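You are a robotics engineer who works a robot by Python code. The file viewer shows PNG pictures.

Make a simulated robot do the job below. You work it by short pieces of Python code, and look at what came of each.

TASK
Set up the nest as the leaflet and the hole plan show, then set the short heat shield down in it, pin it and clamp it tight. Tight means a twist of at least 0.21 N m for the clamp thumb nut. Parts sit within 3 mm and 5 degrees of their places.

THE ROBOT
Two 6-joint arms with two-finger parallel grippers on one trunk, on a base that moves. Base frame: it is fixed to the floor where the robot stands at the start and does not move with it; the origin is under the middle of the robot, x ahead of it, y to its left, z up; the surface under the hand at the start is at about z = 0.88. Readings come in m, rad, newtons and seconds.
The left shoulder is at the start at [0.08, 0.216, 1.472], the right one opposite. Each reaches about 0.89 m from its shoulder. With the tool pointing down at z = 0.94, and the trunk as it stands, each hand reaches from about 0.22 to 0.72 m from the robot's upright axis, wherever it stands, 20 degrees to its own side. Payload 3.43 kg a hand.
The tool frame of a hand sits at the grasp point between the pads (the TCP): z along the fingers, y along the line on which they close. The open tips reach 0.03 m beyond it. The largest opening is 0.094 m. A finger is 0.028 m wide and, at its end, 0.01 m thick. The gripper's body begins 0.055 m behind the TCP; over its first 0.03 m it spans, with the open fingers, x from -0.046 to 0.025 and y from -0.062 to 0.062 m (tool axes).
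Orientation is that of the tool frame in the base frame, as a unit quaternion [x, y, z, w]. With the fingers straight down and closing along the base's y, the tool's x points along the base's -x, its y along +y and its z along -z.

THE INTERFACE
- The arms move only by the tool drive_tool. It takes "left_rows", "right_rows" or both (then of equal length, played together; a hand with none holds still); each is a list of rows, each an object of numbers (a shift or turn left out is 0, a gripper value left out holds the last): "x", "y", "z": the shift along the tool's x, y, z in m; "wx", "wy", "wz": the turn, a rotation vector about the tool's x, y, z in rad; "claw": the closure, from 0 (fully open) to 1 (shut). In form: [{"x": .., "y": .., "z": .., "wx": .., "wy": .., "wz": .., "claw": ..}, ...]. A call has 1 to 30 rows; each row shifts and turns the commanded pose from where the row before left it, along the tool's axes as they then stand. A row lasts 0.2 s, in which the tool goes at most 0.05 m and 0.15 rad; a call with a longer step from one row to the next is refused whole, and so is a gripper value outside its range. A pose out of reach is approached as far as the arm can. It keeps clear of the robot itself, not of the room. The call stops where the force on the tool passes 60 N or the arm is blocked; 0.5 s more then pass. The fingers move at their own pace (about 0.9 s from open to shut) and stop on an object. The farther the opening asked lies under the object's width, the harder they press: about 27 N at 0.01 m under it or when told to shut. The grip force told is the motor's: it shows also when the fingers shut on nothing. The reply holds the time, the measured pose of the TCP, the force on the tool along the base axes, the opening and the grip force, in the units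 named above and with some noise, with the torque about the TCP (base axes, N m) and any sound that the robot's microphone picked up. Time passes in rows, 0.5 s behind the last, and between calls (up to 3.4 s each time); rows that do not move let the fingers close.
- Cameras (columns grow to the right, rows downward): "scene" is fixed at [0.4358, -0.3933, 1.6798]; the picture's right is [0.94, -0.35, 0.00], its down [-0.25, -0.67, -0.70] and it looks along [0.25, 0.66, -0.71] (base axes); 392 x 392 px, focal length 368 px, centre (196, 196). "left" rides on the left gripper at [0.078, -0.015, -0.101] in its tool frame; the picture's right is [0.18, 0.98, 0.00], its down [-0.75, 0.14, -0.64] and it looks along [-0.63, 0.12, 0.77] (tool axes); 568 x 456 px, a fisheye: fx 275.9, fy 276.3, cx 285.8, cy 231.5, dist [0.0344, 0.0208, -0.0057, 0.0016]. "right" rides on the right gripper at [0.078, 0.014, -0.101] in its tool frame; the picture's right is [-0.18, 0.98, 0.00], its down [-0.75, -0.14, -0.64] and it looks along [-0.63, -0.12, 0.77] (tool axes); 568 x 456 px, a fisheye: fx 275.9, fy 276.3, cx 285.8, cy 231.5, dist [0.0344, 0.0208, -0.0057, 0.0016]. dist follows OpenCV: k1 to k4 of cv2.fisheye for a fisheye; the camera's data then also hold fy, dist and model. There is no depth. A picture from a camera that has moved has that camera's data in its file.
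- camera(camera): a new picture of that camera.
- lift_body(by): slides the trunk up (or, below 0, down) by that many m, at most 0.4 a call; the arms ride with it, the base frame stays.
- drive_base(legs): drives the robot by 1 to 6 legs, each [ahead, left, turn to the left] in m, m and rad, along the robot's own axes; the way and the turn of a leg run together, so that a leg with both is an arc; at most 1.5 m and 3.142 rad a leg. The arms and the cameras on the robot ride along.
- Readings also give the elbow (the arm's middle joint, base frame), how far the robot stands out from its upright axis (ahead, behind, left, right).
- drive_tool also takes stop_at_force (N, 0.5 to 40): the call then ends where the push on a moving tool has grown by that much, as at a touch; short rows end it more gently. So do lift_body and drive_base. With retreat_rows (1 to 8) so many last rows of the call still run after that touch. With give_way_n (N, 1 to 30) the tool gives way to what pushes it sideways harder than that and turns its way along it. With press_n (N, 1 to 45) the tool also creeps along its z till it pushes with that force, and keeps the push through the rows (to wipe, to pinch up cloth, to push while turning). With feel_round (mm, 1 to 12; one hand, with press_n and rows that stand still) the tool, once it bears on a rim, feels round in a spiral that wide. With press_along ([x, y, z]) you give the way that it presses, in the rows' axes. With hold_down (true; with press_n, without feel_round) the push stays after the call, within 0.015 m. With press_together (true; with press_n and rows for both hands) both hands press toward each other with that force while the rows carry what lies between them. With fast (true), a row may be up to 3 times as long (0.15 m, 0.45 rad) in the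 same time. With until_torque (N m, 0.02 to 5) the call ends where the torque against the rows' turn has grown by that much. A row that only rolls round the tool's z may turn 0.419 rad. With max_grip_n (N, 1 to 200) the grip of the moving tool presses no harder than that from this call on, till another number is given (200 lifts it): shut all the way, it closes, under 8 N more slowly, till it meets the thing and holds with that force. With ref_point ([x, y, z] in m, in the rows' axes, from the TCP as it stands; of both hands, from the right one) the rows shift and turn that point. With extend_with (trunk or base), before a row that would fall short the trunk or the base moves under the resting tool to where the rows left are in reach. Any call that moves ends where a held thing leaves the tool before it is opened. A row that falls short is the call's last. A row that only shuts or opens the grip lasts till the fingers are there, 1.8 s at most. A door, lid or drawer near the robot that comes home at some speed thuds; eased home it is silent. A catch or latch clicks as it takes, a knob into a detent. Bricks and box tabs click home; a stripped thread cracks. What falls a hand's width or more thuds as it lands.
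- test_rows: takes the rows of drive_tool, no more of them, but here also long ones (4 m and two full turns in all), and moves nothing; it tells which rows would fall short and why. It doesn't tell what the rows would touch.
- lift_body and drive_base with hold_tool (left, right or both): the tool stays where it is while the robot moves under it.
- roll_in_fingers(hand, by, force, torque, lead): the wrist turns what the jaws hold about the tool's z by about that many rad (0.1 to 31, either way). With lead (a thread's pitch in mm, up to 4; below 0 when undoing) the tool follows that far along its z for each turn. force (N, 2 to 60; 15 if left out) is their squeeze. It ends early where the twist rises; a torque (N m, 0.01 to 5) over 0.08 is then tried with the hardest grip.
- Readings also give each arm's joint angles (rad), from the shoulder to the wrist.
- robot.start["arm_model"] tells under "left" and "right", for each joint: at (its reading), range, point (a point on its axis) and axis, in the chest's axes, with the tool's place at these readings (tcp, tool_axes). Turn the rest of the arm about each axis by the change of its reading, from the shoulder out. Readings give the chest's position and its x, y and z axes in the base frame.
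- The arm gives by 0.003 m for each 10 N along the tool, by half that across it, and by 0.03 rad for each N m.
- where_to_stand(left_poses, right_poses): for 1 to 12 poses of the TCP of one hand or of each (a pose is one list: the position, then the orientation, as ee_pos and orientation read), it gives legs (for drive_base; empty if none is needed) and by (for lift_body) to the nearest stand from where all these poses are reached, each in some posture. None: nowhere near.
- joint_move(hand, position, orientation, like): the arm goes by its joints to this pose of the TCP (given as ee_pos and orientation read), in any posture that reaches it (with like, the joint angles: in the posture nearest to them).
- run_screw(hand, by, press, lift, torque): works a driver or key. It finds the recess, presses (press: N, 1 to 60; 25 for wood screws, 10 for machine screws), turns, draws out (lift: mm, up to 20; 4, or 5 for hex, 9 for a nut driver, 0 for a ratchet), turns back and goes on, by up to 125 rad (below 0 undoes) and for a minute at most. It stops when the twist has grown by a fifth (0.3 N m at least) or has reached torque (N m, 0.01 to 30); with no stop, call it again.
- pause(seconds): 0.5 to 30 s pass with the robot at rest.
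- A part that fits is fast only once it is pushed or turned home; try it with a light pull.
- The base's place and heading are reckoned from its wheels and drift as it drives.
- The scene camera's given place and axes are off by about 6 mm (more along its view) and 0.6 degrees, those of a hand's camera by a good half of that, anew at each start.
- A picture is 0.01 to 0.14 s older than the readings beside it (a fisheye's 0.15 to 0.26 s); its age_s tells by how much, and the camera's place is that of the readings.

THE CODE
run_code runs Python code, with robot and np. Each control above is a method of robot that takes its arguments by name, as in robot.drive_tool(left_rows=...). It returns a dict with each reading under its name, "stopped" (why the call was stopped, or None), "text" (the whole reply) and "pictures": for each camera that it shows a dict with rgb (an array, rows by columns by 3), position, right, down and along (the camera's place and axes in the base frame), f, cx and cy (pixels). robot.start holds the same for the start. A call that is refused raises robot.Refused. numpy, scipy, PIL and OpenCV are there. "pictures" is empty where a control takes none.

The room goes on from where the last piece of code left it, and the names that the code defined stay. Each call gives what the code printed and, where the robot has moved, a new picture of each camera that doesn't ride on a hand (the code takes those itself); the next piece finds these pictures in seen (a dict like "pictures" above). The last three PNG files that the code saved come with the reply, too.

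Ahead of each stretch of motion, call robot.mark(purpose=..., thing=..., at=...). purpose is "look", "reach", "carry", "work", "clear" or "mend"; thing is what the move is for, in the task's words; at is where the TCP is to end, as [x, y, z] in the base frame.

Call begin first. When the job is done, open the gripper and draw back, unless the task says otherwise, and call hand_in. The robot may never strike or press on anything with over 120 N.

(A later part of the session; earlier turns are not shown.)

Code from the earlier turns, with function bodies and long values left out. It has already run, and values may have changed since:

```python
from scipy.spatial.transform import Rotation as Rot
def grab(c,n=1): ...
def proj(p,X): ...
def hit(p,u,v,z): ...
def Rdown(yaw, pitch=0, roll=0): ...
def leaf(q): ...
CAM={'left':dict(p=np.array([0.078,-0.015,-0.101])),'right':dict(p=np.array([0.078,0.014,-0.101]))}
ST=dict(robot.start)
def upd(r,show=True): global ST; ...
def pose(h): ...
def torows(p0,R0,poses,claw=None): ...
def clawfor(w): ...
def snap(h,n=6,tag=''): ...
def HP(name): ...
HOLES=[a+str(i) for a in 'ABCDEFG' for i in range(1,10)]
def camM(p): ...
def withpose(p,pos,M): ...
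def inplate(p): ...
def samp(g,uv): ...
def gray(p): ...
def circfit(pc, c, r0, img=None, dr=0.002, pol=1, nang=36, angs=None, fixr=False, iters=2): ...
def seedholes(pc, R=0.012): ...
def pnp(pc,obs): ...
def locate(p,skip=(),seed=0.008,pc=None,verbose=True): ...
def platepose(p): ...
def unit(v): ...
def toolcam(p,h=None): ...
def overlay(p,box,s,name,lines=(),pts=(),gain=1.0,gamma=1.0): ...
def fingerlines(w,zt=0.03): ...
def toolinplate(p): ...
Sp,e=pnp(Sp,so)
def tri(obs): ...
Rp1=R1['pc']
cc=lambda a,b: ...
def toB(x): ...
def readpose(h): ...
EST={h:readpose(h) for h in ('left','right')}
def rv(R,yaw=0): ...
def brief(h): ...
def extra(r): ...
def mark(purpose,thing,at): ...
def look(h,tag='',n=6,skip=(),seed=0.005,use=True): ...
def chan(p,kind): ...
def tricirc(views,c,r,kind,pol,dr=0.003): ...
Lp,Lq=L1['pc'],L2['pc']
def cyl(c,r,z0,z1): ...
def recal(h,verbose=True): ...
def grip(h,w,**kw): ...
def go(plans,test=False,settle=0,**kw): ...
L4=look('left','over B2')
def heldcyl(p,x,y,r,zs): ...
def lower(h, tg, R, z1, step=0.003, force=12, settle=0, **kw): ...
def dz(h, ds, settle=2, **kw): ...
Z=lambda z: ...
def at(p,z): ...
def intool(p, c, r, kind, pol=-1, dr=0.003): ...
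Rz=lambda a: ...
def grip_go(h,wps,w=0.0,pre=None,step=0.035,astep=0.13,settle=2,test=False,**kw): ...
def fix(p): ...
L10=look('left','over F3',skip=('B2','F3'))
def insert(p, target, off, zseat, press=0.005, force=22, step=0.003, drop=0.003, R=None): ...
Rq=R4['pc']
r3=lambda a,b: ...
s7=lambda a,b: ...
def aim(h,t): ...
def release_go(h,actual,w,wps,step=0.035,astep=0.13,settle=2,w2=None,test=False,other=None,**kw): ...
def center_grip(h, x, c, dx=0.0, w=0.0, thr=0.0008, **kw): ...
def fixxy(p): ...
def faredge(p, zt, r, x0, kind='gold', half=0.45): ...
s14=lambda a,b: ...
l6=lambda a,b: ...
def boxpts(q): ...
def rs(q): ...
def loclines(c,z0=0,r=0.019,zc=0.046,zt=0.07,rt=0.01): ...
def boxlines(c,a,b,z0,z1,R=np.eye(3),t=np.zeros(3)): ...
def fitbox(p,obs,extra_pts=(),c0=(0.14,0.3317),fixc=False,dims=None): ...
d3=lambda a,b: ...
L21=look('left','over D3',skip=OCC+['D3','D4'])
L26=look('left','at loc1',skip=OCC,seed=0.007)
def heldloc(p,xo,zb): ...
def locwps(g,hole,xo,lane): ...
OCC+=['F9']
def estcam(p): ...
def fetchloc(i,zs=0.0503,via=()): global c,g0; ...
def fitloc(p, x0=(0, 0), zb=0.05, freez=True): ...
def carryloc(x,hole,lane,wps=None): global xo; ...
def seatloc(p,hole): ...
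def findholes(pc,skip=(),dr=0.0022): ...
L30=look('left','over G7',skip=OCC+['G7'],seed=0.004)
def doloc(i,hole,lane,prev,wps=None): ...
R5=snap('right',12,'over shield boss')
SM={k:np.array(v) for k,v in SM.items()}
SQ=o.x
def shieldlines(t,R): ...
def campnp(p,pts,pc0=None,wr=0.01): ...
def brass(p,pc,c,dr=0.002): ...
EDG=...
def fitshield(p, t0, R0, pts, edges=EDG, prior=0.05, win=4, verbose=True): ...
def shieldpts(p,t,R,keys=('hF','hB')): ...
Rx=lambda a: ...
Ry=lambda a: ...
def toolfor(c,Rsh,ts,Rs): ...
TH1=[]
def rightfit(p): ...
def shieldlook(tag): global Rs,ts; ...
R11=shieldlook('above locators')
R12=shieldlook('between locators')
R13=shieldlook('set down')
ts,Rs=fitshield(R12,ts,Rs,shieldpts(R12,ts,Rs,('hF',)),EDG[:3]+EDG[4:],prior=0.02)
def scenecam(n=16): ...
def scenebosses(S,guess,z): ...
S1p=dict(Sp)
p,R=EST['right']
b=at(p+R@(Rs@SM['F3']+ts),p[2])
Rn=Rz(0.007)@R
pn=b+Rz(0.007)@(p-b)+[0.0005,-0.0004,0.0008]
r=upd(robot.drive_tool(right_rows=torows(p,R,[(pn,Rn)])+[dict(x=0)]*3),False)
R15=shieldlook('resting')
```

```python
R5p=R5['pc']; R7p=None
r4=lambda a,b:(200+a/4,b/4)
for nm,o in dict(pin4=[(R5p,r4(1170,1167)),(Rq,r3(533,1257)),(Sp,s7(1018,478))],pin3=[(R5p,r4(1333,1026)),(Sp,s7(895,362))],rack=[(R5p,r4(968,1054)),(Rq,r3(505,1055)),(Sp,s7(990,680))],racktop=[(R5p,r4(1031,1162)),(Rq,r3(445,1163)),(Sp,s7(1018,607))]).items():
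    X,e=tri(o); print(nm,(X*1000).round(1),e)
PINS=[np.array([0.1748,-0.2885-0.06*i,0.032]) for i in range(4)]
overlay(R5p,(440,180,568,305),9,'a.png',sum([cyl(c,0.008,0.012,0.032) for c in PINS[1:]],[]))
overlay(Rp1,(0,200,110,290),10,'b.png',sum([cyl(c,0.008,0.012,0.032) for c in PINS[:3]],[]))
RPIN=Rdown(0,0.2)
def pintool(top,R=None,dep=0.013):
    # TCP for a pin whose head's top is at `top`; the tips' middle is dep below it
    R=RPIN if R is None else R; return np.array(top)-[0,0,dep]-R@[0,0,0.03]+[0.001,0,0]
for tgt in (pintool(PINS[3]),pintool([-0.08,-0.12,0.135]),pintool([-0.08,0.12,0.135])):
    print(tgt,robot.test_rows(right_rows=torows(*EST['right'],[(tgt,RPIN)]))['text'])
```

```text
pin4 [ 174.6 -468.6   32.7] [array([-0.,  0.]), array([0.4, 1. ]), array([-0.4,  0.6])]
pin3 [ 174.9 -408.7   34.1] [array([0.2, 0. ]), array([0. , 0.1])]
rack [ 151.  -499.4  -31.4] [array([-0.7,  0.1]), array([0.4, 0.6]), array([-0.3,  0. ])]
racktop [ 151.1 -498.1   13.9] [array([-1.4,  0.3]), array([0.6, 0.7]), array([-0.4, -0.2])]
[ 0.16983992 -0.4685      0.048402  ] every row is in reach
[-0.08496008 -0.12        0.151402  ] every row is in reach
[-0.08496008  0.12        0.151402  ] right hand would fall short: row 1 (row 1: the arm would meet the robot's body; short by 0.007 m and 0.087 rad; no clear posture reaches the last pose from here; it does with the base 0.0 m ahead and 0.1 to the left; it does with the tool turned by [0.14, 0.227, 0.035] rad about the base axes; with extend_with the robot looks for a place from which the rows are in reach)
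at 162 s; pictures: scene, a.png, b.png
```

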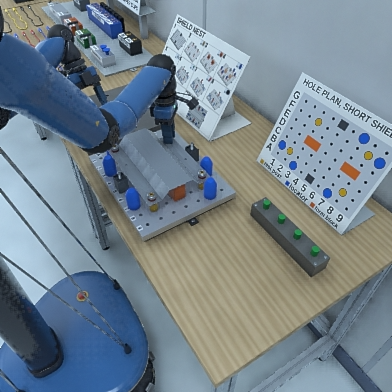

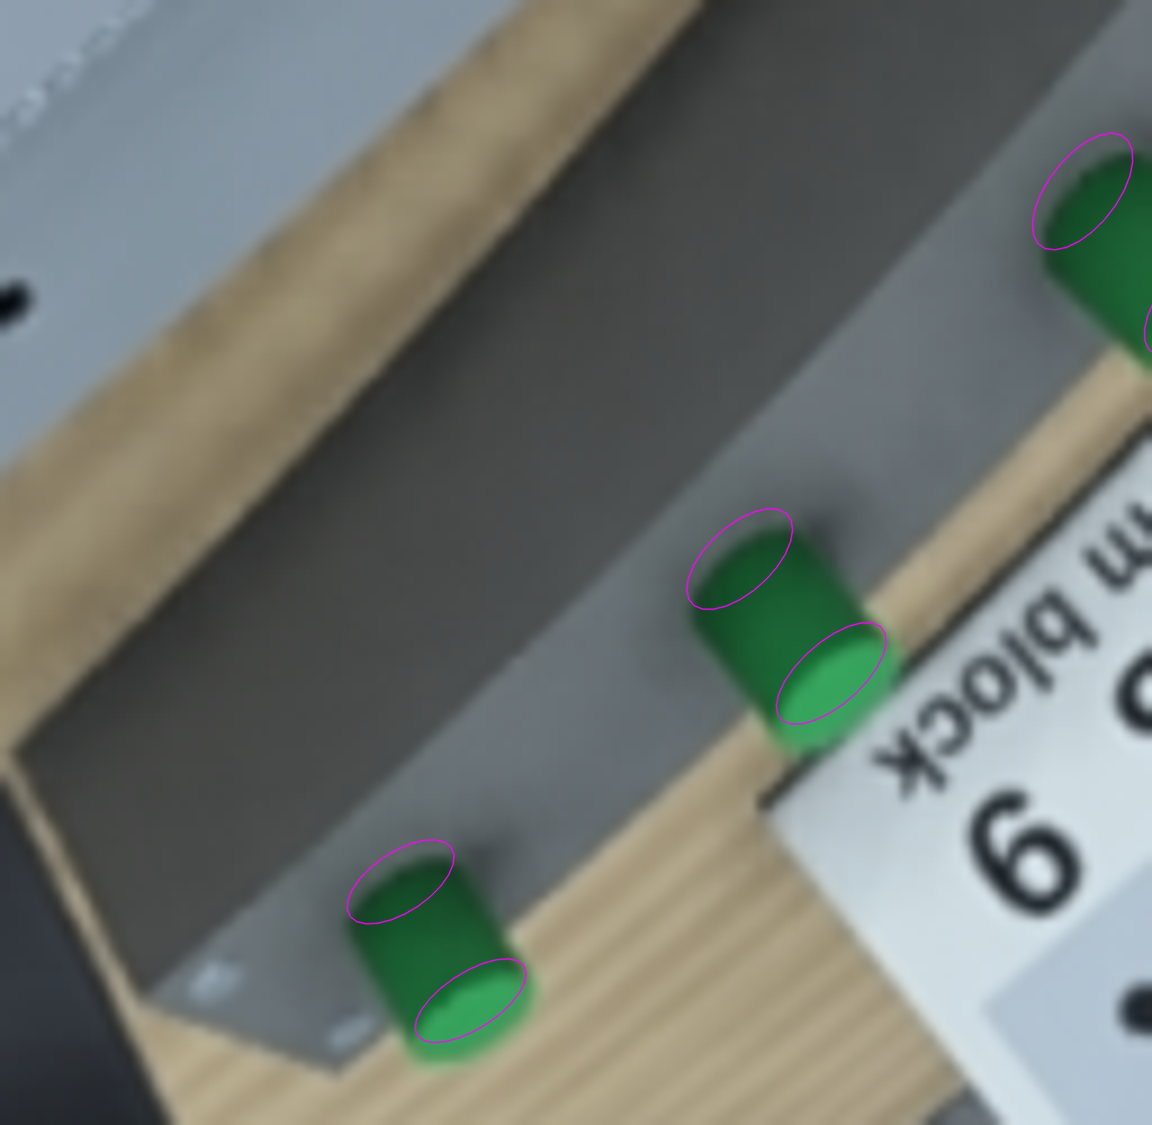

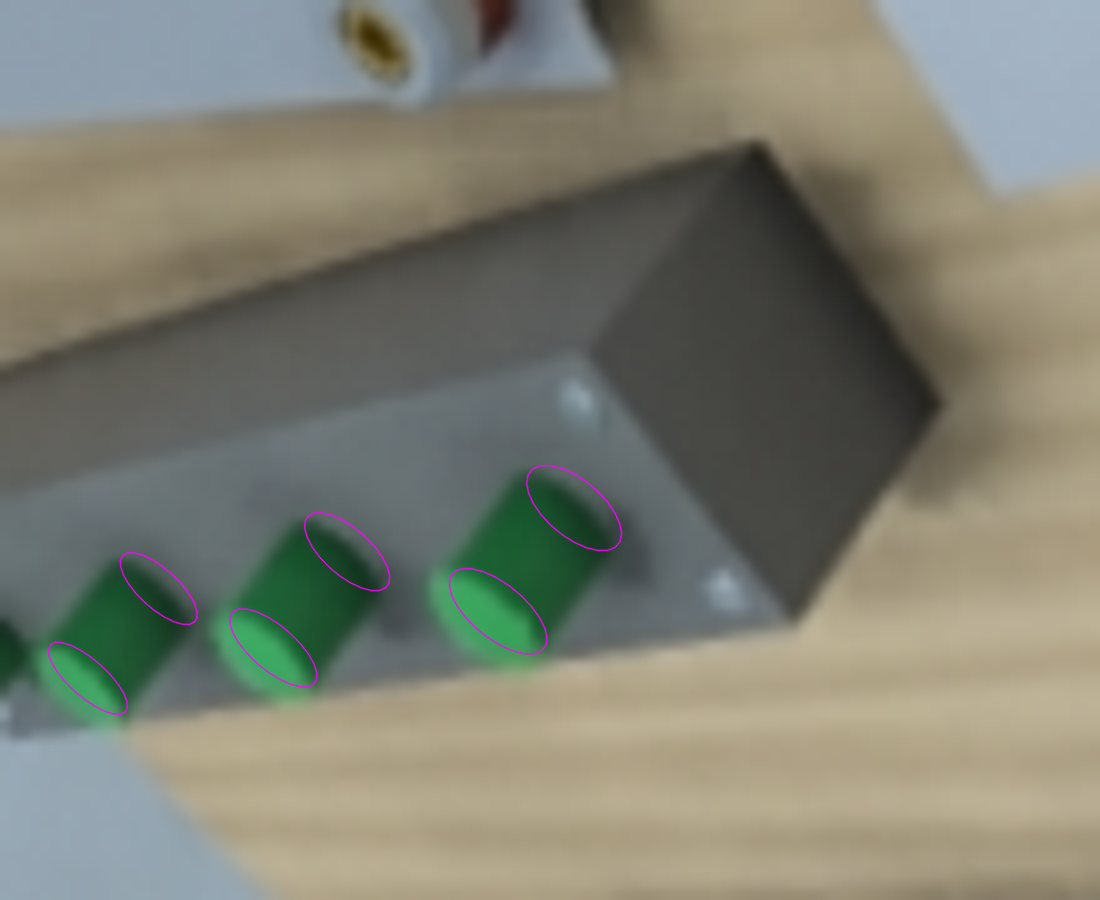

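```python
PINS=[np.array([0.1748,-0.2885-0.06*i,0.0342]) for i in range(4)]
for yaw,pit,rol,zt in ((0,0,0,0.13),(0,0,0,0.12),(0,0.08,0,0.13),(0,0.08,0,0.085),(0.9,0,0,0.13),(0.9,0.1,0,0.13),(1.57,0.0,0,0.13),(1.57,0.15,0,0.13),(1.57,0.15,0,0.08),(0,0,0,0.08)):
    R=Rdown(yaw,pit,rol); tgt=pintool([-0.08,0.12,zt],R)
    print(yaw,pit,tgt.round(3),robot.test_rows(right_rows=torows(*EST['right'],[(tgt,R)]))['text'][:140])
for pit in (0,0.1):
  for i in range(4):
    R=Rdown(0,pit); print(i,pit,robot.test_rows(right_rows=torows(*EST['right'],[(pintool(PINS[i],R),R)]))['text'][:140])
```

```text
0 0 [-0.079  0.12   0.147] every row is in reach
0 0 [-0.079  0.12   0.137] every row is in reach
0 0.08 [-0.081  0.12   0.147] every row is in reach
0 0.08 [-0.081  0.12   0.102] every row is in reach
0.9 0 [-0.079  0.12   0.147] every row is in reach
0.9 0.1 [-0.081  0.118  0.147] every row is in reach
1.57 0.0 [-0.079  0.12   0.147] every row is in reach
1.57 0.15 [-0.079  0.116  0.147] every row is in reach
1.57 0.15 [-0.079  0.116  0.097] every row is in reach
0 0 [-0.079  0.12   0.097] every row is in reach
0 0 every row is in reach
1 0 every row is in reach
2 0 every row is in reach
3 0 every row is in reach
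0 0.1 every row is in reach
1 0.1 every row is in reach
2 0.1 every row is in reach
3 0.1 every row is in reach
at 162 s; pictures: scene
```

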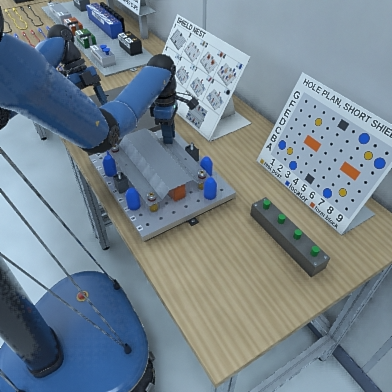

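```python
a4=lambda a,b:(130+a/4,80+b/4); a5=lambda a,b:(220+a/5,10+b/5)
for nm,o in dict(h1=[(Lp,a4(885,247)),(Lq,a5(1309,487))],c1=[(Lp,a4(675,325)),(Lq,a5(1018,578))],c2=[(Lp,a4(953,287)),(Lq,a5(1381,555))],c3=[(Lp,a4(948,194)),(Lq,a5(1398,413))],c4=[(Lp,a4(660,234)),(Lq,a5(1024,421))],b4=[(Lp,a4(664,216)),(Lq,a5(992,406))],h2=[(Lp,a4(1197,338)),(Lq,(1089/2,286/2))],d1=[(Lp,a4(1018,409)),(Lq,a5(1410,748))],d4=[(Lp,a4(1010,322)),(Lq,a5(1428,622))]).items():
    X,e=tri(o); print(nm,(X*1000).round(1),e)
b10=lambda a,b:(190+a/10,125+b/10); c3=lambda a,b:(130+a/3,b/3)
for nm,o in dict(railA=[(Rp1,b10(187,490)),(R11['pc'],c3(686,112))],railAin=[(Rp1,b10(245,478)),(R11['pc'],c3(672,127))],railAfar=[(Rp1,b10(303,800)),(R11['pc'],c3(562,7))],railB=[(Rp1,b10(622,408)),(R11['pc'],c3(572,243))]).items():
    X,e=tri(o); print(nm,(X*1000).round(1),e)
overlay(L4['pc'],(10,55,140,150),10,'a.png',gamma=0.6); overlay(L30['pc'],(310,15,430,125),10,'b.png',gamma=0.6);
```

```text
h1 [-1.038e+02  4.272e+02  3.000e-01] [array([0. , 0.1]), array([-0. , -0.2])]
c1 [-76.  386.2   0.7] [array([0.1, 0.2]), array([-0.1, -0.3])]
c2 [-99.  444.5   1.9] [array([-0. , -0.1]), array([0. , 0.1])]
c3 [-119.4  436.6    1.1] [array([-0.1, -0.2]), array([0.1, 0.2])]
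c4 [-96.8 378.4   0.4] [array([-0.1, -0.1]), array([0.1, 0.2])]
b4 [-96.4 379.9 -12.8] [array([-0. , -0.1]), array([0. , 0.1])]
h2 [-101.4  510.     0.9] [array([0. , 0.1]), array([-0. , -0.1])]
d1 [-7.190e+01  4.722e+02  1.000e-01] [array([-0. , -0.2]), array([0. , 0.2])]
d4 [-9.27e+01  4.62e+02 -3.00e-01] [array([0.1, 0.3]), array([-0.1, -0.3])]
railA [106.  -16.3  45.6] [array([ 0.3, -0. ]), array([ 0.4, -0.2])]
railAin [106.1 -12.1  45.1] [array([-0.2,  0. ]), array([-0.3,  0.2])]
railAfar [134.5 -16.2  46. ] [array([0.4, 0. ]), array([ 0.5, -0.3])]
railB [106.3  16.9  45.5] [array([-0.8, -0.1]), array([-1. ,  0.5])]
at 162 s; pictures: a.png, b.png
```

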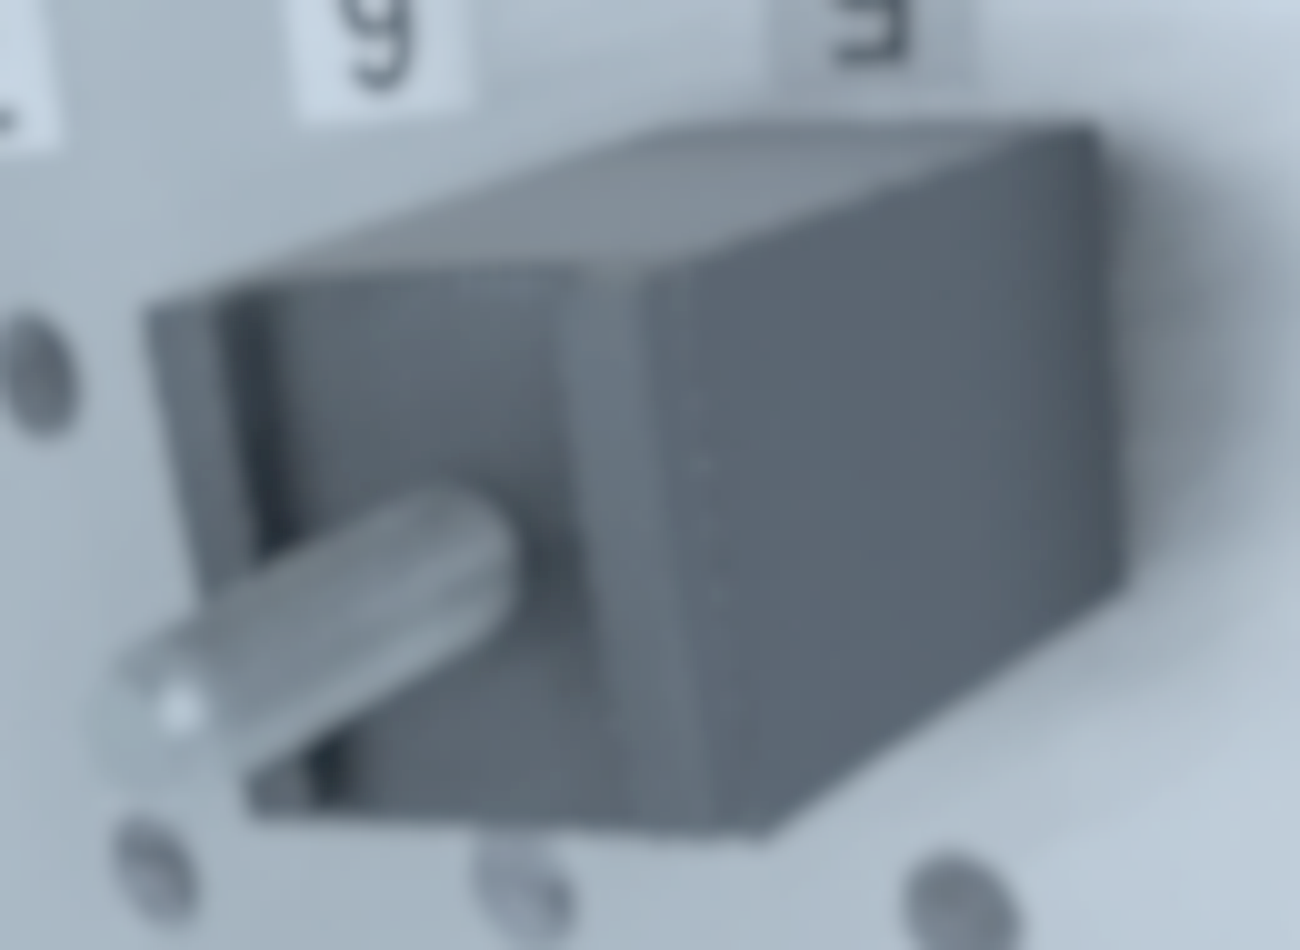

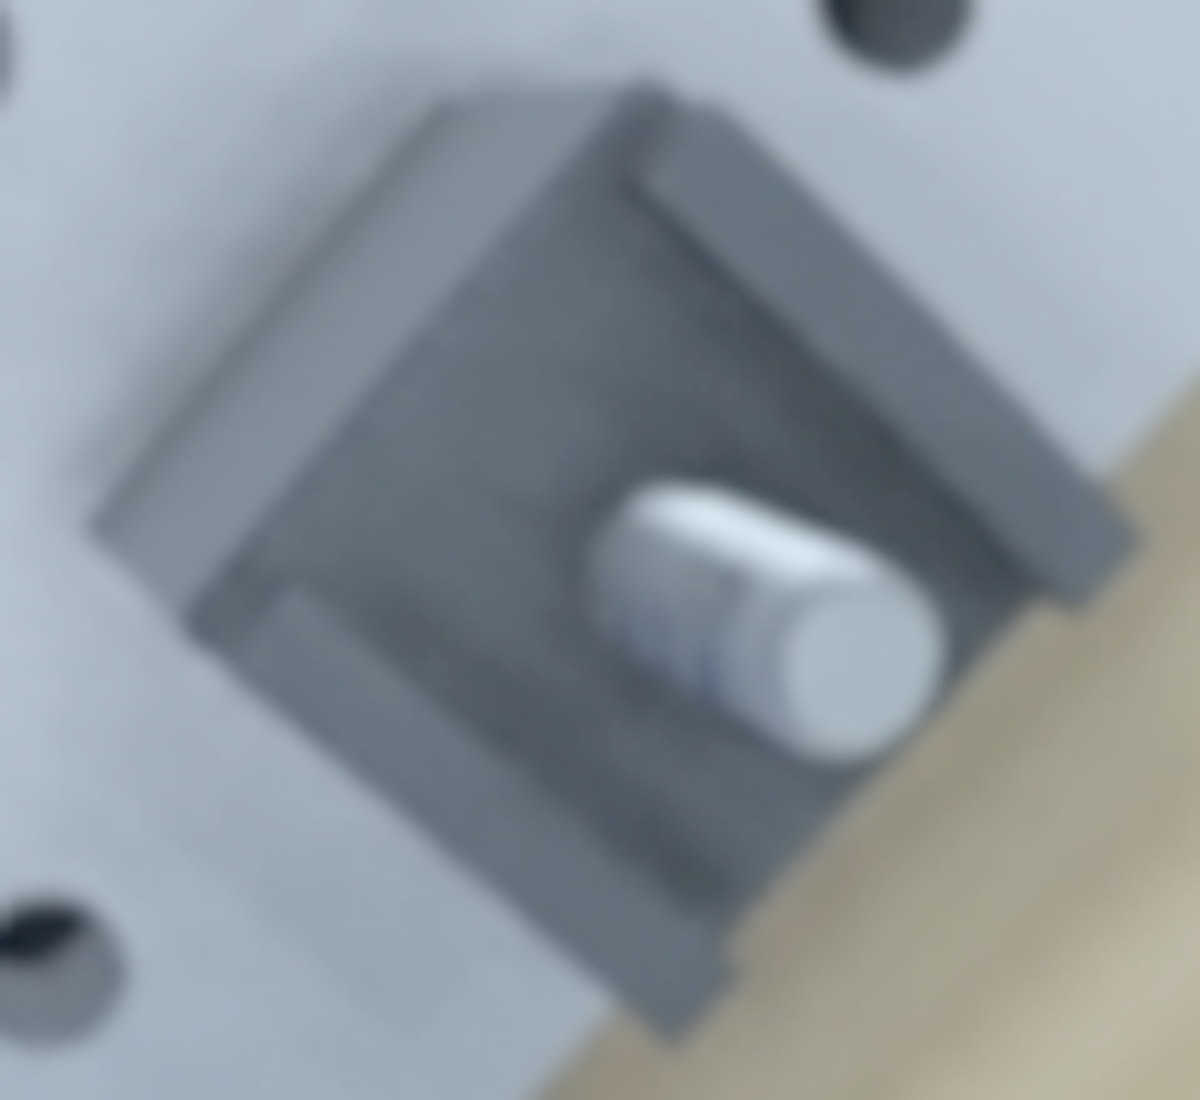

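```python
t,Ra=toolinplate(R15); Rread=readpose('right')[1]
Rcmd=Rot.from_matrix([Ra,Rread,EST['right'][1]]).mean().as_matrix()
EST['right']=(at(t,t[2]-0.0012),Rcmd); EST['left']=readpose('left'); EST['left']=(EST['left'][0]+[0.002,0.004,0],Rz(-0.004)@EST['left'][1])
RPIN=Rdown(0,0.08); p0=EST['right'][0]; g0=pintool(PINS[0])
YA=np.radians(-68.8); HOLE1=np.array([-0.1038,0.4272,0.]); HOLE2=np.array([-0.1014,0.510,0.]); YB=np.radians(-66)
sg1=HOLE1+0.031*np.array([np.cos(YA),np.sin(YA),0])
wps=[(at(p0,0.1),Rcmd),(np.array([0.1,0.03,0.125]),Rdown(2.0)),(np.array([0.15,-0.16,0.122]),Rdown(0.8,0.04)),(at(g0+[0,0.01,0],0.095),RPIN),(at(g0,0.078),RPIN),(g0,RPIN)]
oth=dict(wps=[(np.array([-0.085,0.33,0.11]),Rdown(YA-0.03,0.25)),(at(sg1,0.06),Rdown(YA))],claw=clawfor(0.042))
def checked(f,*a,**k):
    import io,contextlib
    b=io.StringIO()
    with contextlib.redirect_stdout(b): f(*a,test=True,**k)
    s=b.getvalue(); assert 'every row is in reach' in s,s
    return f(*a,**k)
mark('reach','pin',g0)
checked(release_go,'right',t[2]+0.0005,0.0268,wps,other=oth,w2=0.038)
R16=snap('right',8,'at pin1'); L37=snap('left',8,'over strap1')
S4=scenecam(); scenebosses(S4,{k:SM[k] for k in ('F3','F8','B2','B8')},0.0588)
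overlay(estcam(R16),(120,60,460,300),4,'a.png',sum([cyl(c,0.008,0.014,0.0342) for c in PINS],[]))
overlay(S4,(100,105,230,220),9,'b.png',shieldlines(np.array([0,0,0.0408]),np.eye(3)));
```

```text
right read [ 171.  -290.    51.8] rot [-0.004 -0.078  0.002] | -est [-2.4 -1.5  0.7] F [-0.3  0.9  0. ] T [-0.01  0.01 -0.02] w 0.0378 g 0.0 chest 1.5064 t 167.3 stop None
left read [-93.6 393.5  59.9] rot [ 0.004 -0.007 -1.193] | -est [-1.  -4.8 -0.1] F [0.6 0.4 0.1] T [ 0.02 -0.01 -0.02] w 0.0422 g 0.1 chest 1.5064 t 167.3 stop None
  F3 [-2.6 -1.2]
code72:10: RuntimeWarning: invalid value encountered in divide
  w=np.clip(w+15,0,None)*m; q=np.array([(w*xx).sum(),(w*yy).sum()])/w.sum()
Traceback (most recent call last):
  File "code76", line 19, in <module>
    S4=scenecam(); scenebosses(S4,{k:SM[k] for k in ('F3','F8','B2','B8')},0.0588)
                   ~~~~~~~~~~~^^^^^^^^^^^^^^^^^^^^^^^^^^^^^^^^^^^^^^^^^^^^^^^^^^^^
  File "code72", line 9, in scenebosses
    u,v=int(q[0]),int(q[1]); yy,xx=np.mgrid[v-4:v+5,u-4:u+5]+0.5; w=g[v-4:v+5,u-4:u+5]; m=np.hypot(xx-q[0],(yy-q[1])*1.3)<2.9
        ~~~^^^^^^
ValueError: cannot convert float NaN to integer
at 167 s; pictures: scene
```

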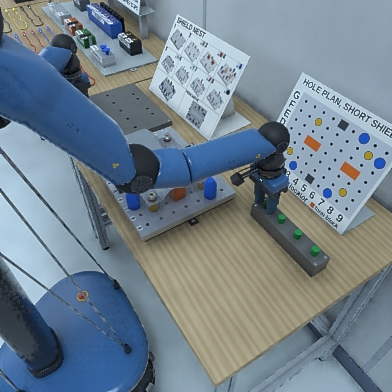

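```python
R16=look('right','at pin1',skip=OCC,seed=0.005,n=8)
overlay(R16['pc'] or estcam(R16),(120,0,568,300),3,'a.png',sum([cyl(c,0.008,0.014,0.0342) for c in PINS],[])+shieldlines(np.array([0,0,0.0408]),np.eye(3)))
overlay(R16['pc'] or estcam(R16),(240,160,340,250),10,'b.png',sum([cyl(c,0.008,0.014,0.0342) for c in PINS],[]));
```

```text
few holes 2
at 167 s; pictures: a.png, b.png
```

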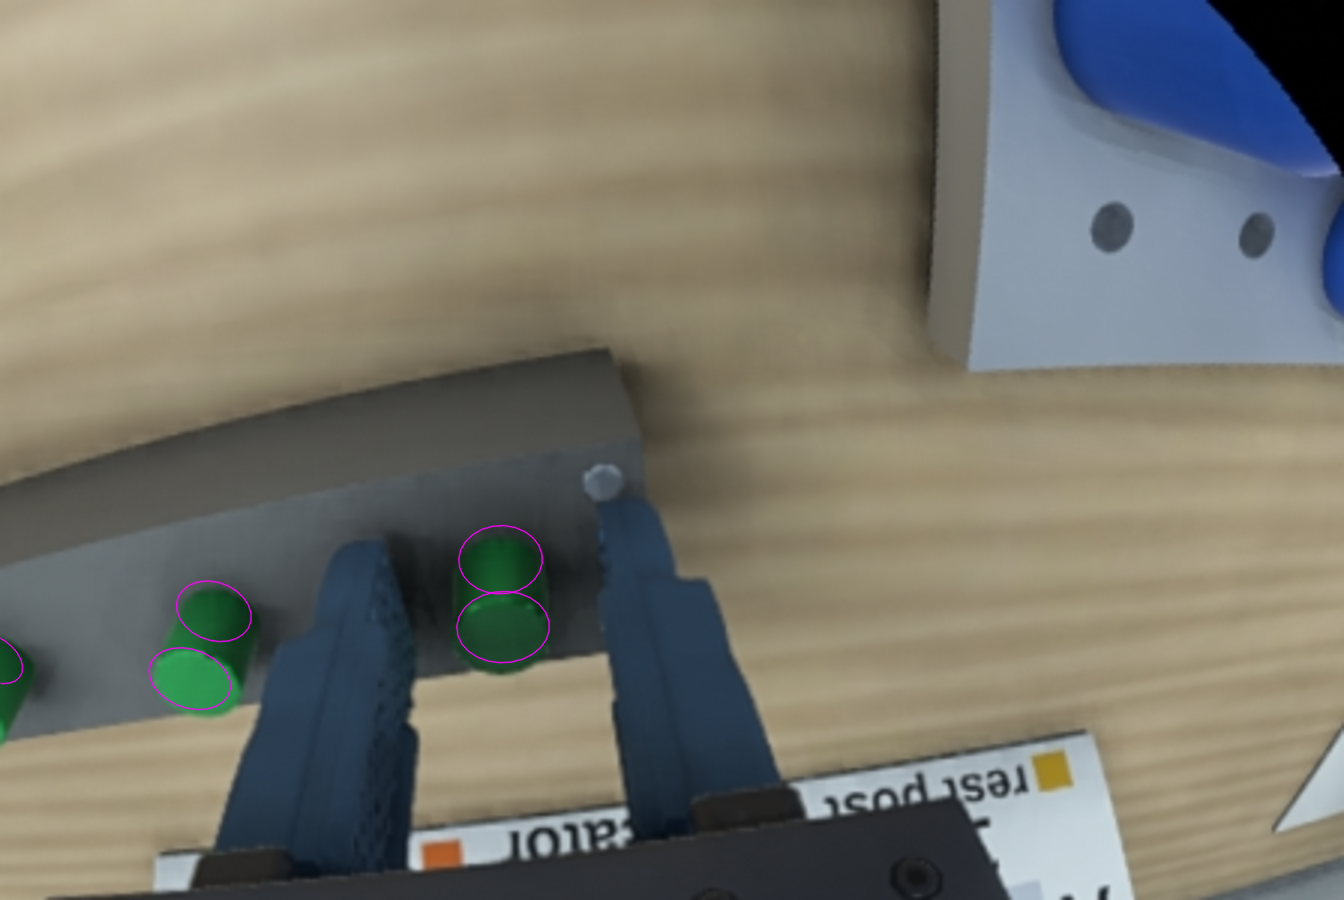

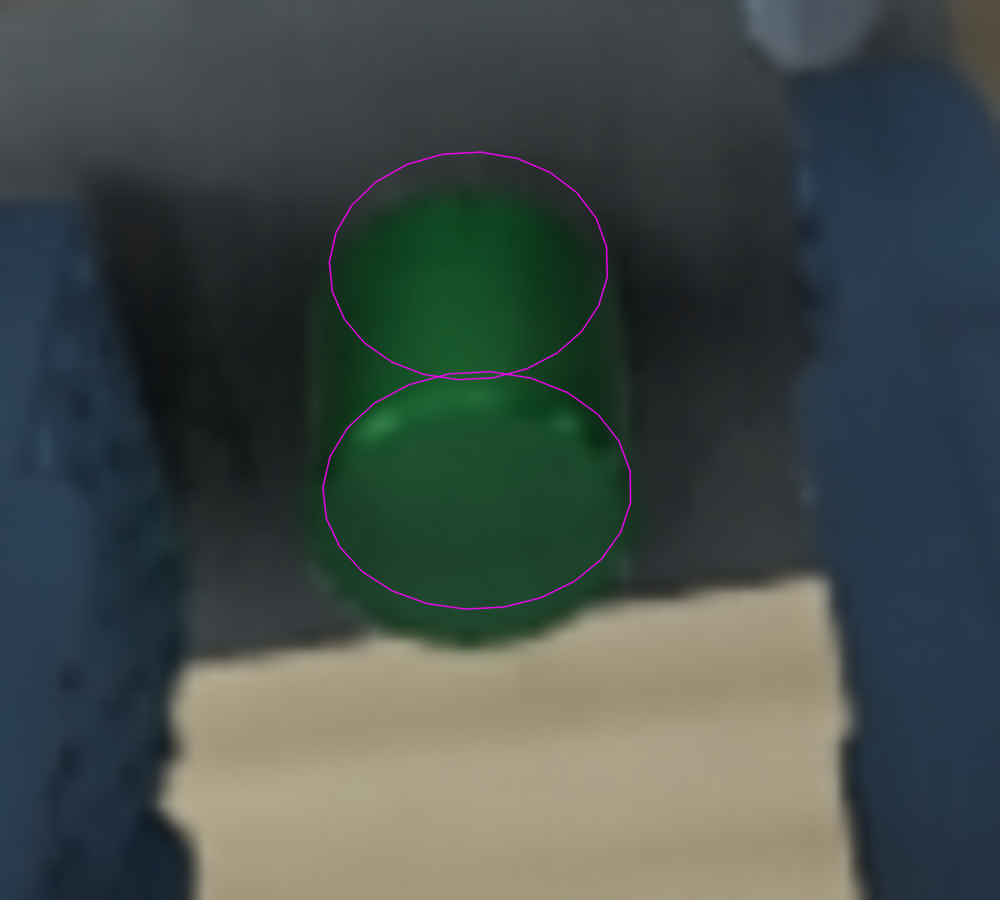

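```python
grip('right',0.0); assert 0.014<ST['right_grip_width']<0.02
g,R=EST['right']; hv=pintool([0.0795-0.001,0.0805,0.132])
mark('carry','pin to the boss at F3',hv)
checked(go,{'right':dict(wps=[(g+[0,0,0.025],R),(g+[0,0,0.055],R),(g+[-0.008,0.035,0.098],R),(np.array([0.125,-0.1,0.163]),R),(hv+[0.006,-0.025,0.008],R),(hv,R)],step=0.035)},settle=2)
R17=snap('right',10,'pin over F3')
overlay(estcam(R17),(60,0,568,300),3,'a.png',shieldlines(np.array([0,0,0.0408]),np.eye(3)))
overlay(estcam(R17),(245,125,330,235),10,'b.png',gamma=0.8);
```

```text
right read [ 170.  -289.3   53.6] rot [-0.004 -0.078  0.002] | -est [-3.4 -0.8  2.5] F [-0.  -0.1 -0.2] T [-0.02 -0.01 -0.01] w 0.0164 g 27.2 chest 1.5065 t 168.1 stop None
right read [ 74.   80.6 148.5] rot [-0.003 -0.08   0.002] | -est [-3.1  0.1 -0.4] F [-0.5 -0.1 -0.1] T [ 0.01  0.02 -0.03] w 0.0164 g 26.6 chest 1.5064 t 171.7 stop None
at 172 s; pictures: scene, a.png, b.png
```

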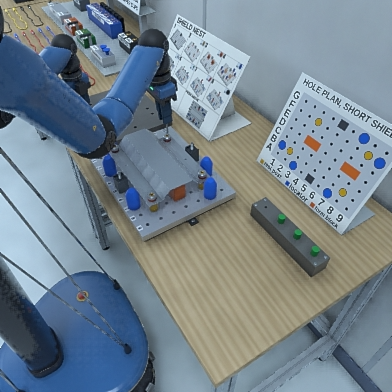

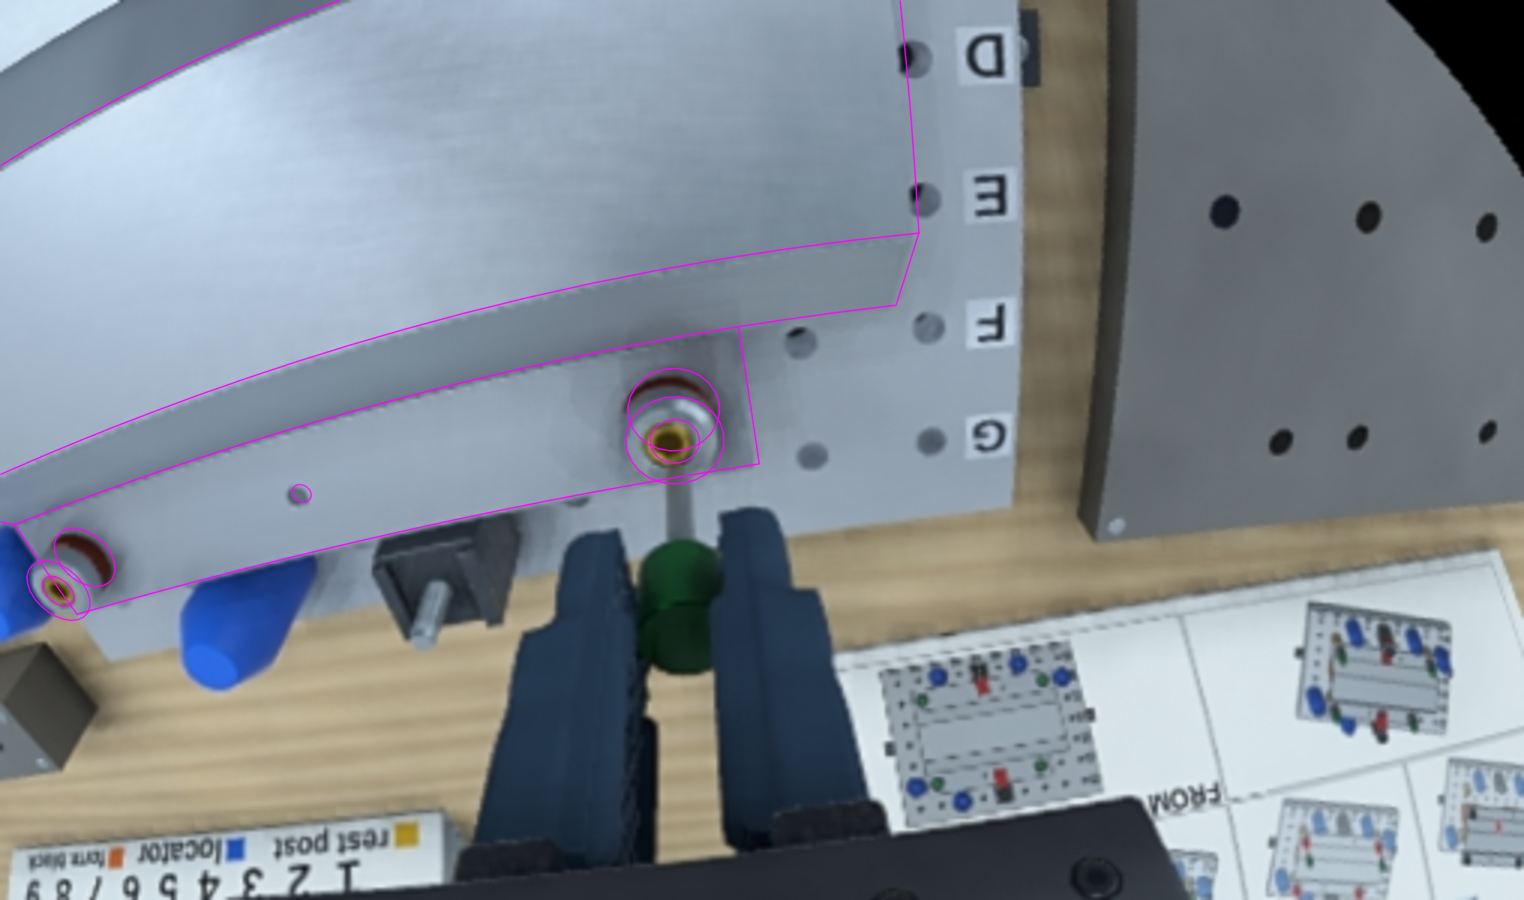

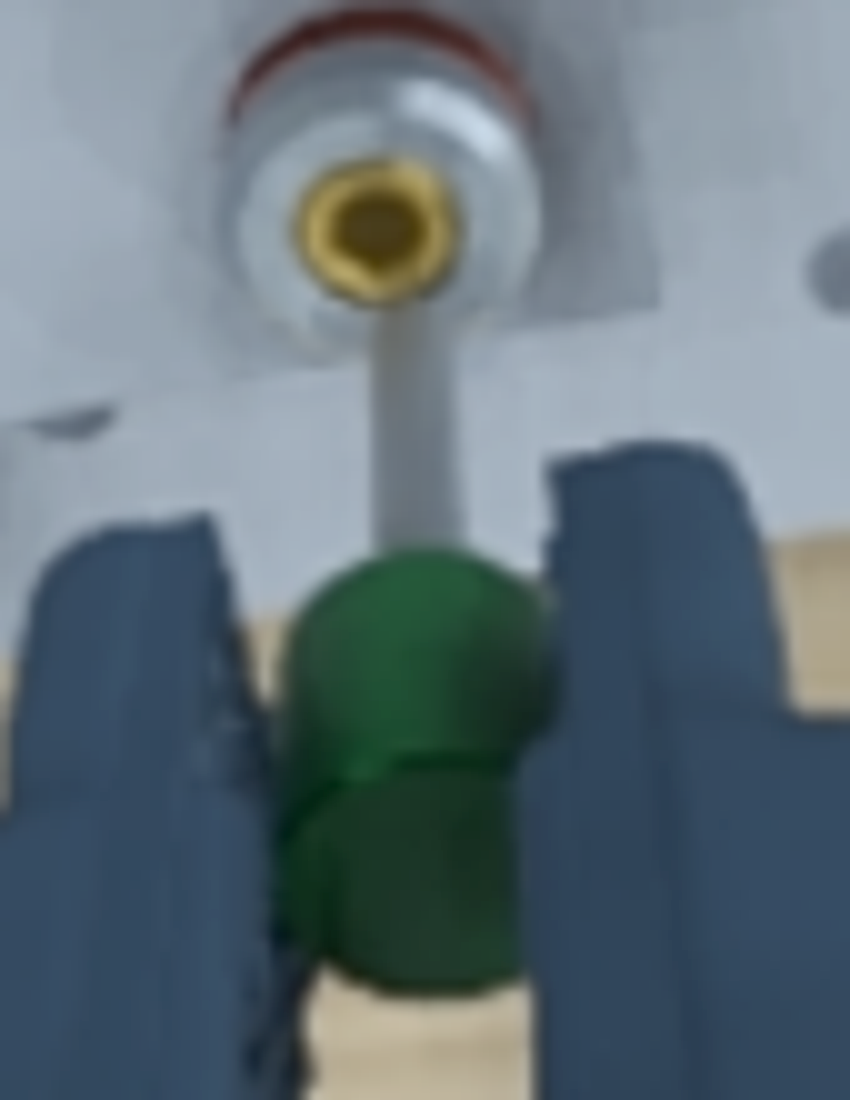

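```python
TRAYH=[np.array([0.0502,0.267+0.062*i,-0.012]) for i in range(5)]+[np.array([-0.0303,0.2923+0.066*i,-0.012]) for i in range(4)]+TH1
def marksfit(p,extra=(),holes=None,first=0.004,wr=0.01,pc=None):
    # camera pose from whatever holes of plate and tray can be found
    pc=pc or estcam(p); gray(pc); an=np.linspace(0,2*np.pi,16,endpoint=False); ring=np.stack([np.cos(an),np.sin(an),0*an],1); A=np.c_[np.ones(16),ring[:,:2]]
    cand=[(h,HP(h)) for h in (holes or HOLES) if h not in OCC+['A5','G5']]+[('t%d'%i,X) for i,X in enumerate(TRAYH)]
    import io,contextlib
    for it in range(3):
        pts=list(extra); names=[]
        for nm,X in cand:
            q=proj(pc,X)[0]
            if not(9<q[0]<559 and 9<q[1]<330) or np.hypot(q[0]-284,q[1]-228)>305: continue
            f=circfit(pc,X,0.0048,dr=first if it==0 else 0.002,iters=3)
            if f is None or f[2]>0.3 or not 0.0038<f[1]<0.0056: continue
            o=samp(gray(pc),proj(pc,f[0]+ring*0.0072)); i=samp(gray(pc),proj(pc,f[0]+ring*0.002)); dev=(o-A@np.linalg.lstsq(A,o,rcond=None)[0]).std()
            if dev>7 or o.mean()-i.mean()<15: continue
            pts.append((X,proj(pc,f[0])[0])); names.append(nm)
        b=io.StringIO()
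        with contextlib.redirect_stdout(b): pc=campnp(p,pts,pc,wr=wr)
    print(names,b.getvalue()); return pc
f=circfit(estcam(R16),PINS[1],0.008,chan(R16,'G'),dr=0.003,pol=-1,iters=4); print(f)
pc16=marksfit(R16,extra=[(np.array([0.15,-0.19,0]),(120+971/3,371/3)),(PINS[1]+[0,0,0.0005],proj(estcam(R16),f[0])[0])],holes=['G8','G9'],wr=0.004)
t16,R16t=toolinplate(R16); print('pin top in tool',R16t.T@(PINS[0]-t16))
pc=marksfit(R17,extra=[(np.array([0.12,0,0.0646]),(60+424/3,637/3))],holes=['F1','F2','G1','G2'])
t,R=toolinplate(R17); top=t+R@(R16t.T@(PINS[0]-t16)); ax=R@R16t.T@[0,0,-1]; print('top',top,ax)
for k in ('F3','F8'):
    f=circfit(pc,at(SM[k],0.0588),0.0056,chan(R17,'orange'),dr=0.003,pol=-1,iters=4); print(k,f)
def pinlines(top,ax,L=0.042,rh=0.0085):
    an=np.linspace(0,2*np.pi,25); C=lambda d,r:top+ax*d+r*np.stack([np.cos(an),np.sin(an),0*an],1)
    return [C(0,rh),C(0.02,rh),C(0.02+L,0.003),C(0.04,0.003)]
overlay(pc,(245,125,330,235),10,'b.png',pinlines(top,ax),gamma=0.8)
overlay(pc16,(240,160,340,250),8,'a.png',cyl(PINS[0],0.0085,0.014,0.0342));
```

```text
(array([ 0.17454195, -0.34883652,  0.0342    ]), np.float64(0.005310379977228418), 1.450081708173333, 0.054849777529319965)
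[] [-0. -0.  0.  0.]
tool [ 205.5 -248.    -7.3] [-0.0054  0.0011  0.1238]

pin top in tool [ 0.03210591 -0.03658378 -0.0439401 ]
['F1', 'F2', 'G1', 'G2'] [ 0.   0.   0.  -0.  -0.  -0.  -0.1  0.   0.1  0.1]
tool [ 74.5  82.5 149.1] [-0.0078  0.0017  0.0034]

top [0.0391736  0.0460962  0.19066161] [-2.14435521e-04 -2.48621541e-03 -9.99996886e-01]
F3 (array([0.07768843, 0.0795785 , 0.0588    ]), np.float64(0.005869694435801564), 0.10348050317549913, 6.081468041686626)
F8 (array([ 0.07873144, -0.12051687,  0.0588    ]), np.float64(0.005941391402535714), 0.23562315069286943, 3.564247938191059)
at 172 s; pictures: b.png, a.png
```

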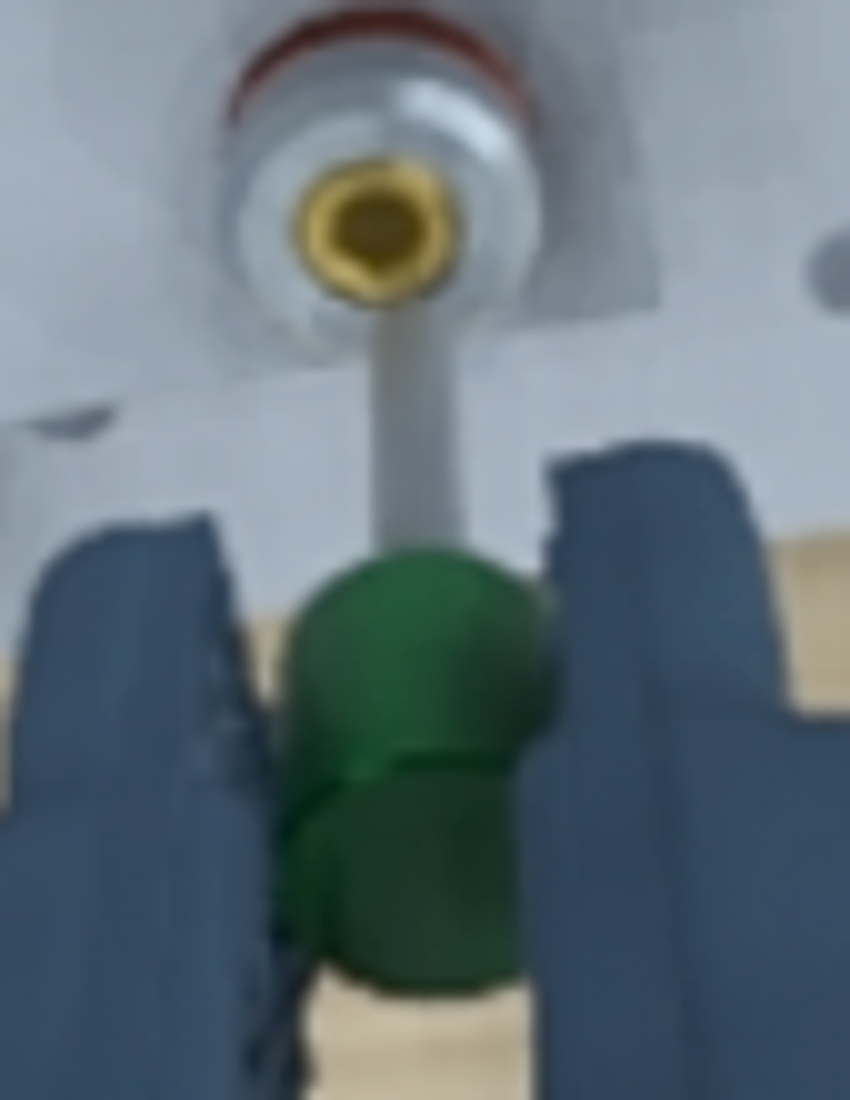

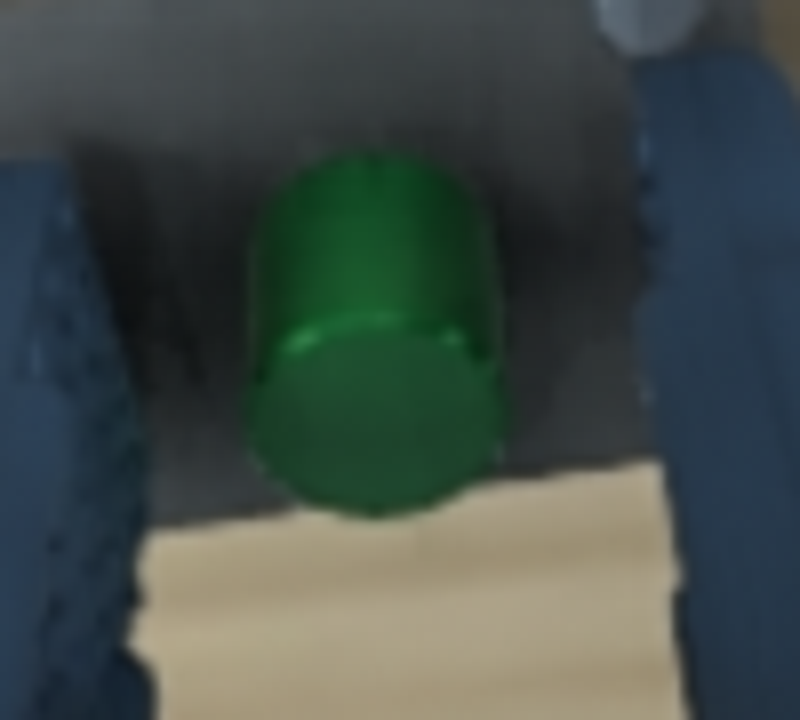

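```python
def camat(p,t,R): h=p['hand']; return withpose(p,t+R@CAM[h]['p'],R@CAM[h]['R'])
# tray holes as seen from the well-fitted views
for i,X in enumerate(TRAYH):
    ob=[]
    for p in (L21,L26,L4,L10):
        q=proj(p['pc'],X)[0]
        if not(9<q[0]<559 and 9<q[1]<300): continue
        f=circfit(p['pc'],X,0.005,dr=0.002,iters=3)
        if f is not None and f[2]<0.2 and 0.0045<f[1]<0.0057: ob.append(f[0])
    print(i,X,[(o*1000).round(1)[:2] for o in ob])
e16=camat(R16,*R16['est'])
hp=lambda p,pc,X,q,r=0.005:(X,proj(pc,circfit(pc,hit(pc,q[0],q[1],X[2]),r,dr=0.002,iters=3)[0])[0])
f=circfit(e16,PINS[1]+[0.001,0.001,0],0.008,chan(R16,'G'),dr=0.003,pol=-1,iters=4); print(f)
pc16=campnp(R16,[hp(R16,e16,HP('G9'),(120+1112/3,227/3)),hp(R16,e16,HP('G8'),(120+1256/3,235/3)),(np.array([0.15,-0.19,0]),(120+971/3,371/3)),(PINS[1]+[0,0,0.0005],proj(e16,f[0])[0])],e16,wr=0.003)
t16,R16t=toolinplate(R16); print('pin top in tool',R16t.T@(PINS[0]-t16))
e=R17['pc']; w3=lambda a,b:(60+a/3,b/3)
pc=campnp(R17,[hp(R17,e,HP(h),proj(e,HP(h))[0]) for h in ('F1','F2','G1','G2')]+[hp(R17,e,X,w3(*q)) for X,q in ((TRAYH[0],(1224,211)),(TRAYH[1],(1368,217)),(TH1[0],(1281,441)),(TH1[1],(1357,437)))]+[(np.array([0.12,0,0.0646]),w3(424,637)),(np.array([0.12,-0.08,0.06]),w3(210,663))],e)
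t,R=toolinplate(R17); top=t+R@(R16t.T@(PINS[0]-t16)); ax=R@R16t.T@[0,0,-1]; print('top',top,ax)
for k in ('F3','F8'):
    f=circfit(pc,at(SM[k],0.0588),0.0056,chan(R17,'orange'),dr=0.003,pol=-1,iters=4); print(k,f)
overlay(pc,(245,125,330,235),10,'b.png',pinlines(top,ax),gamma=0.8)
overlay(pc16,(240,160,340,250),8,'a.png',cyl(PINS[0],0.0085,0.014,0.0342))
S4=scenecam(); scenebosses(S4,{k:SM[k] for k in ('F8','B2','B8')},0.0588)
overlay(S4,(100,105,230,220),9,'c.png',shieldlines(np.array([0,0,0.0408]),np.eye(3)));
```

```text
0 [ 0.0502  0.267  -0.012 ] []
1 [ 0.0502  0.329  -0.012 ] []
2 [ 0.0502  0.391  -0.012 ] []
3 [ 0.0502  0.453  -0.012 ] []
4 [ 0.0502  0.515  -0.012 ] []
5 [-0.0303  0.2923 -0.012 ] [array([-30.1, 292.3]), array([-29.8, 292.3]), array([-30.2, 292.1])]
6 [-0.0303  0.3583 -0.012 ] [array([-30. , 358.4])]
7 [-0.0303  0.4243 -0.012 ] []
8 [-0.0303  0.4903 -0.012 ] []
9 [ 0.14034495  0.31037447 -0.012     ] [array([140. , 310.4]), array([140.7, 310.3])]
10 [ 0.14042984  0.35052728 -0.012     ] [array([140.2, 350.5]), array([140.9, 350.5])]
(array([ 0.17582062, -0.34771715,  0.0342    ]), np.float64(0.008309918872002517), 0.42265710488281627, 4.236361918112973)
[ 0.4 -0.3  0.   0.2 -1.1 -0.2  0.2  0.2]
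tool [ 170.6 -288.7   52.4] [-0.0024  0.0019  0.0136]
pin top in tool [-0.00272968  0.00020216  0.0184559 ]
[ 0.1 -0.2 -0.1 -0.2 -0.1 -0.1  0.  -0.1 -0.   0.1 -0.1  0.1  0.1  0.1
  0.1  0.2 -0.2 -0.2  0.3  1.1]
tool [ 74.4  82.7 149. ] [-0.0092 -0.0007  0.0039]
top [0.07861243 0.08274959 0.13082363] [ 0.00263604 -0.00681052 -0.99997333]
F3 (array([0.07777723, 0.07968126, 0.0588    ]), np.float64(0.005870759251356313), 0.10352732522665056, 6.0799426337123155)
F8 (array([ 0.07905496, -0.12067116,  0.0588    ]), np.float64(0.005956402570738355), 0.2387812681591578, 3.5571023942935076)
  F8 [-1.5 -0.7]
  B2 [-5.8  3.9]
  B8 [-1.  -1.2]
at 172 s; pictures: b.png, a.png, c.png
```

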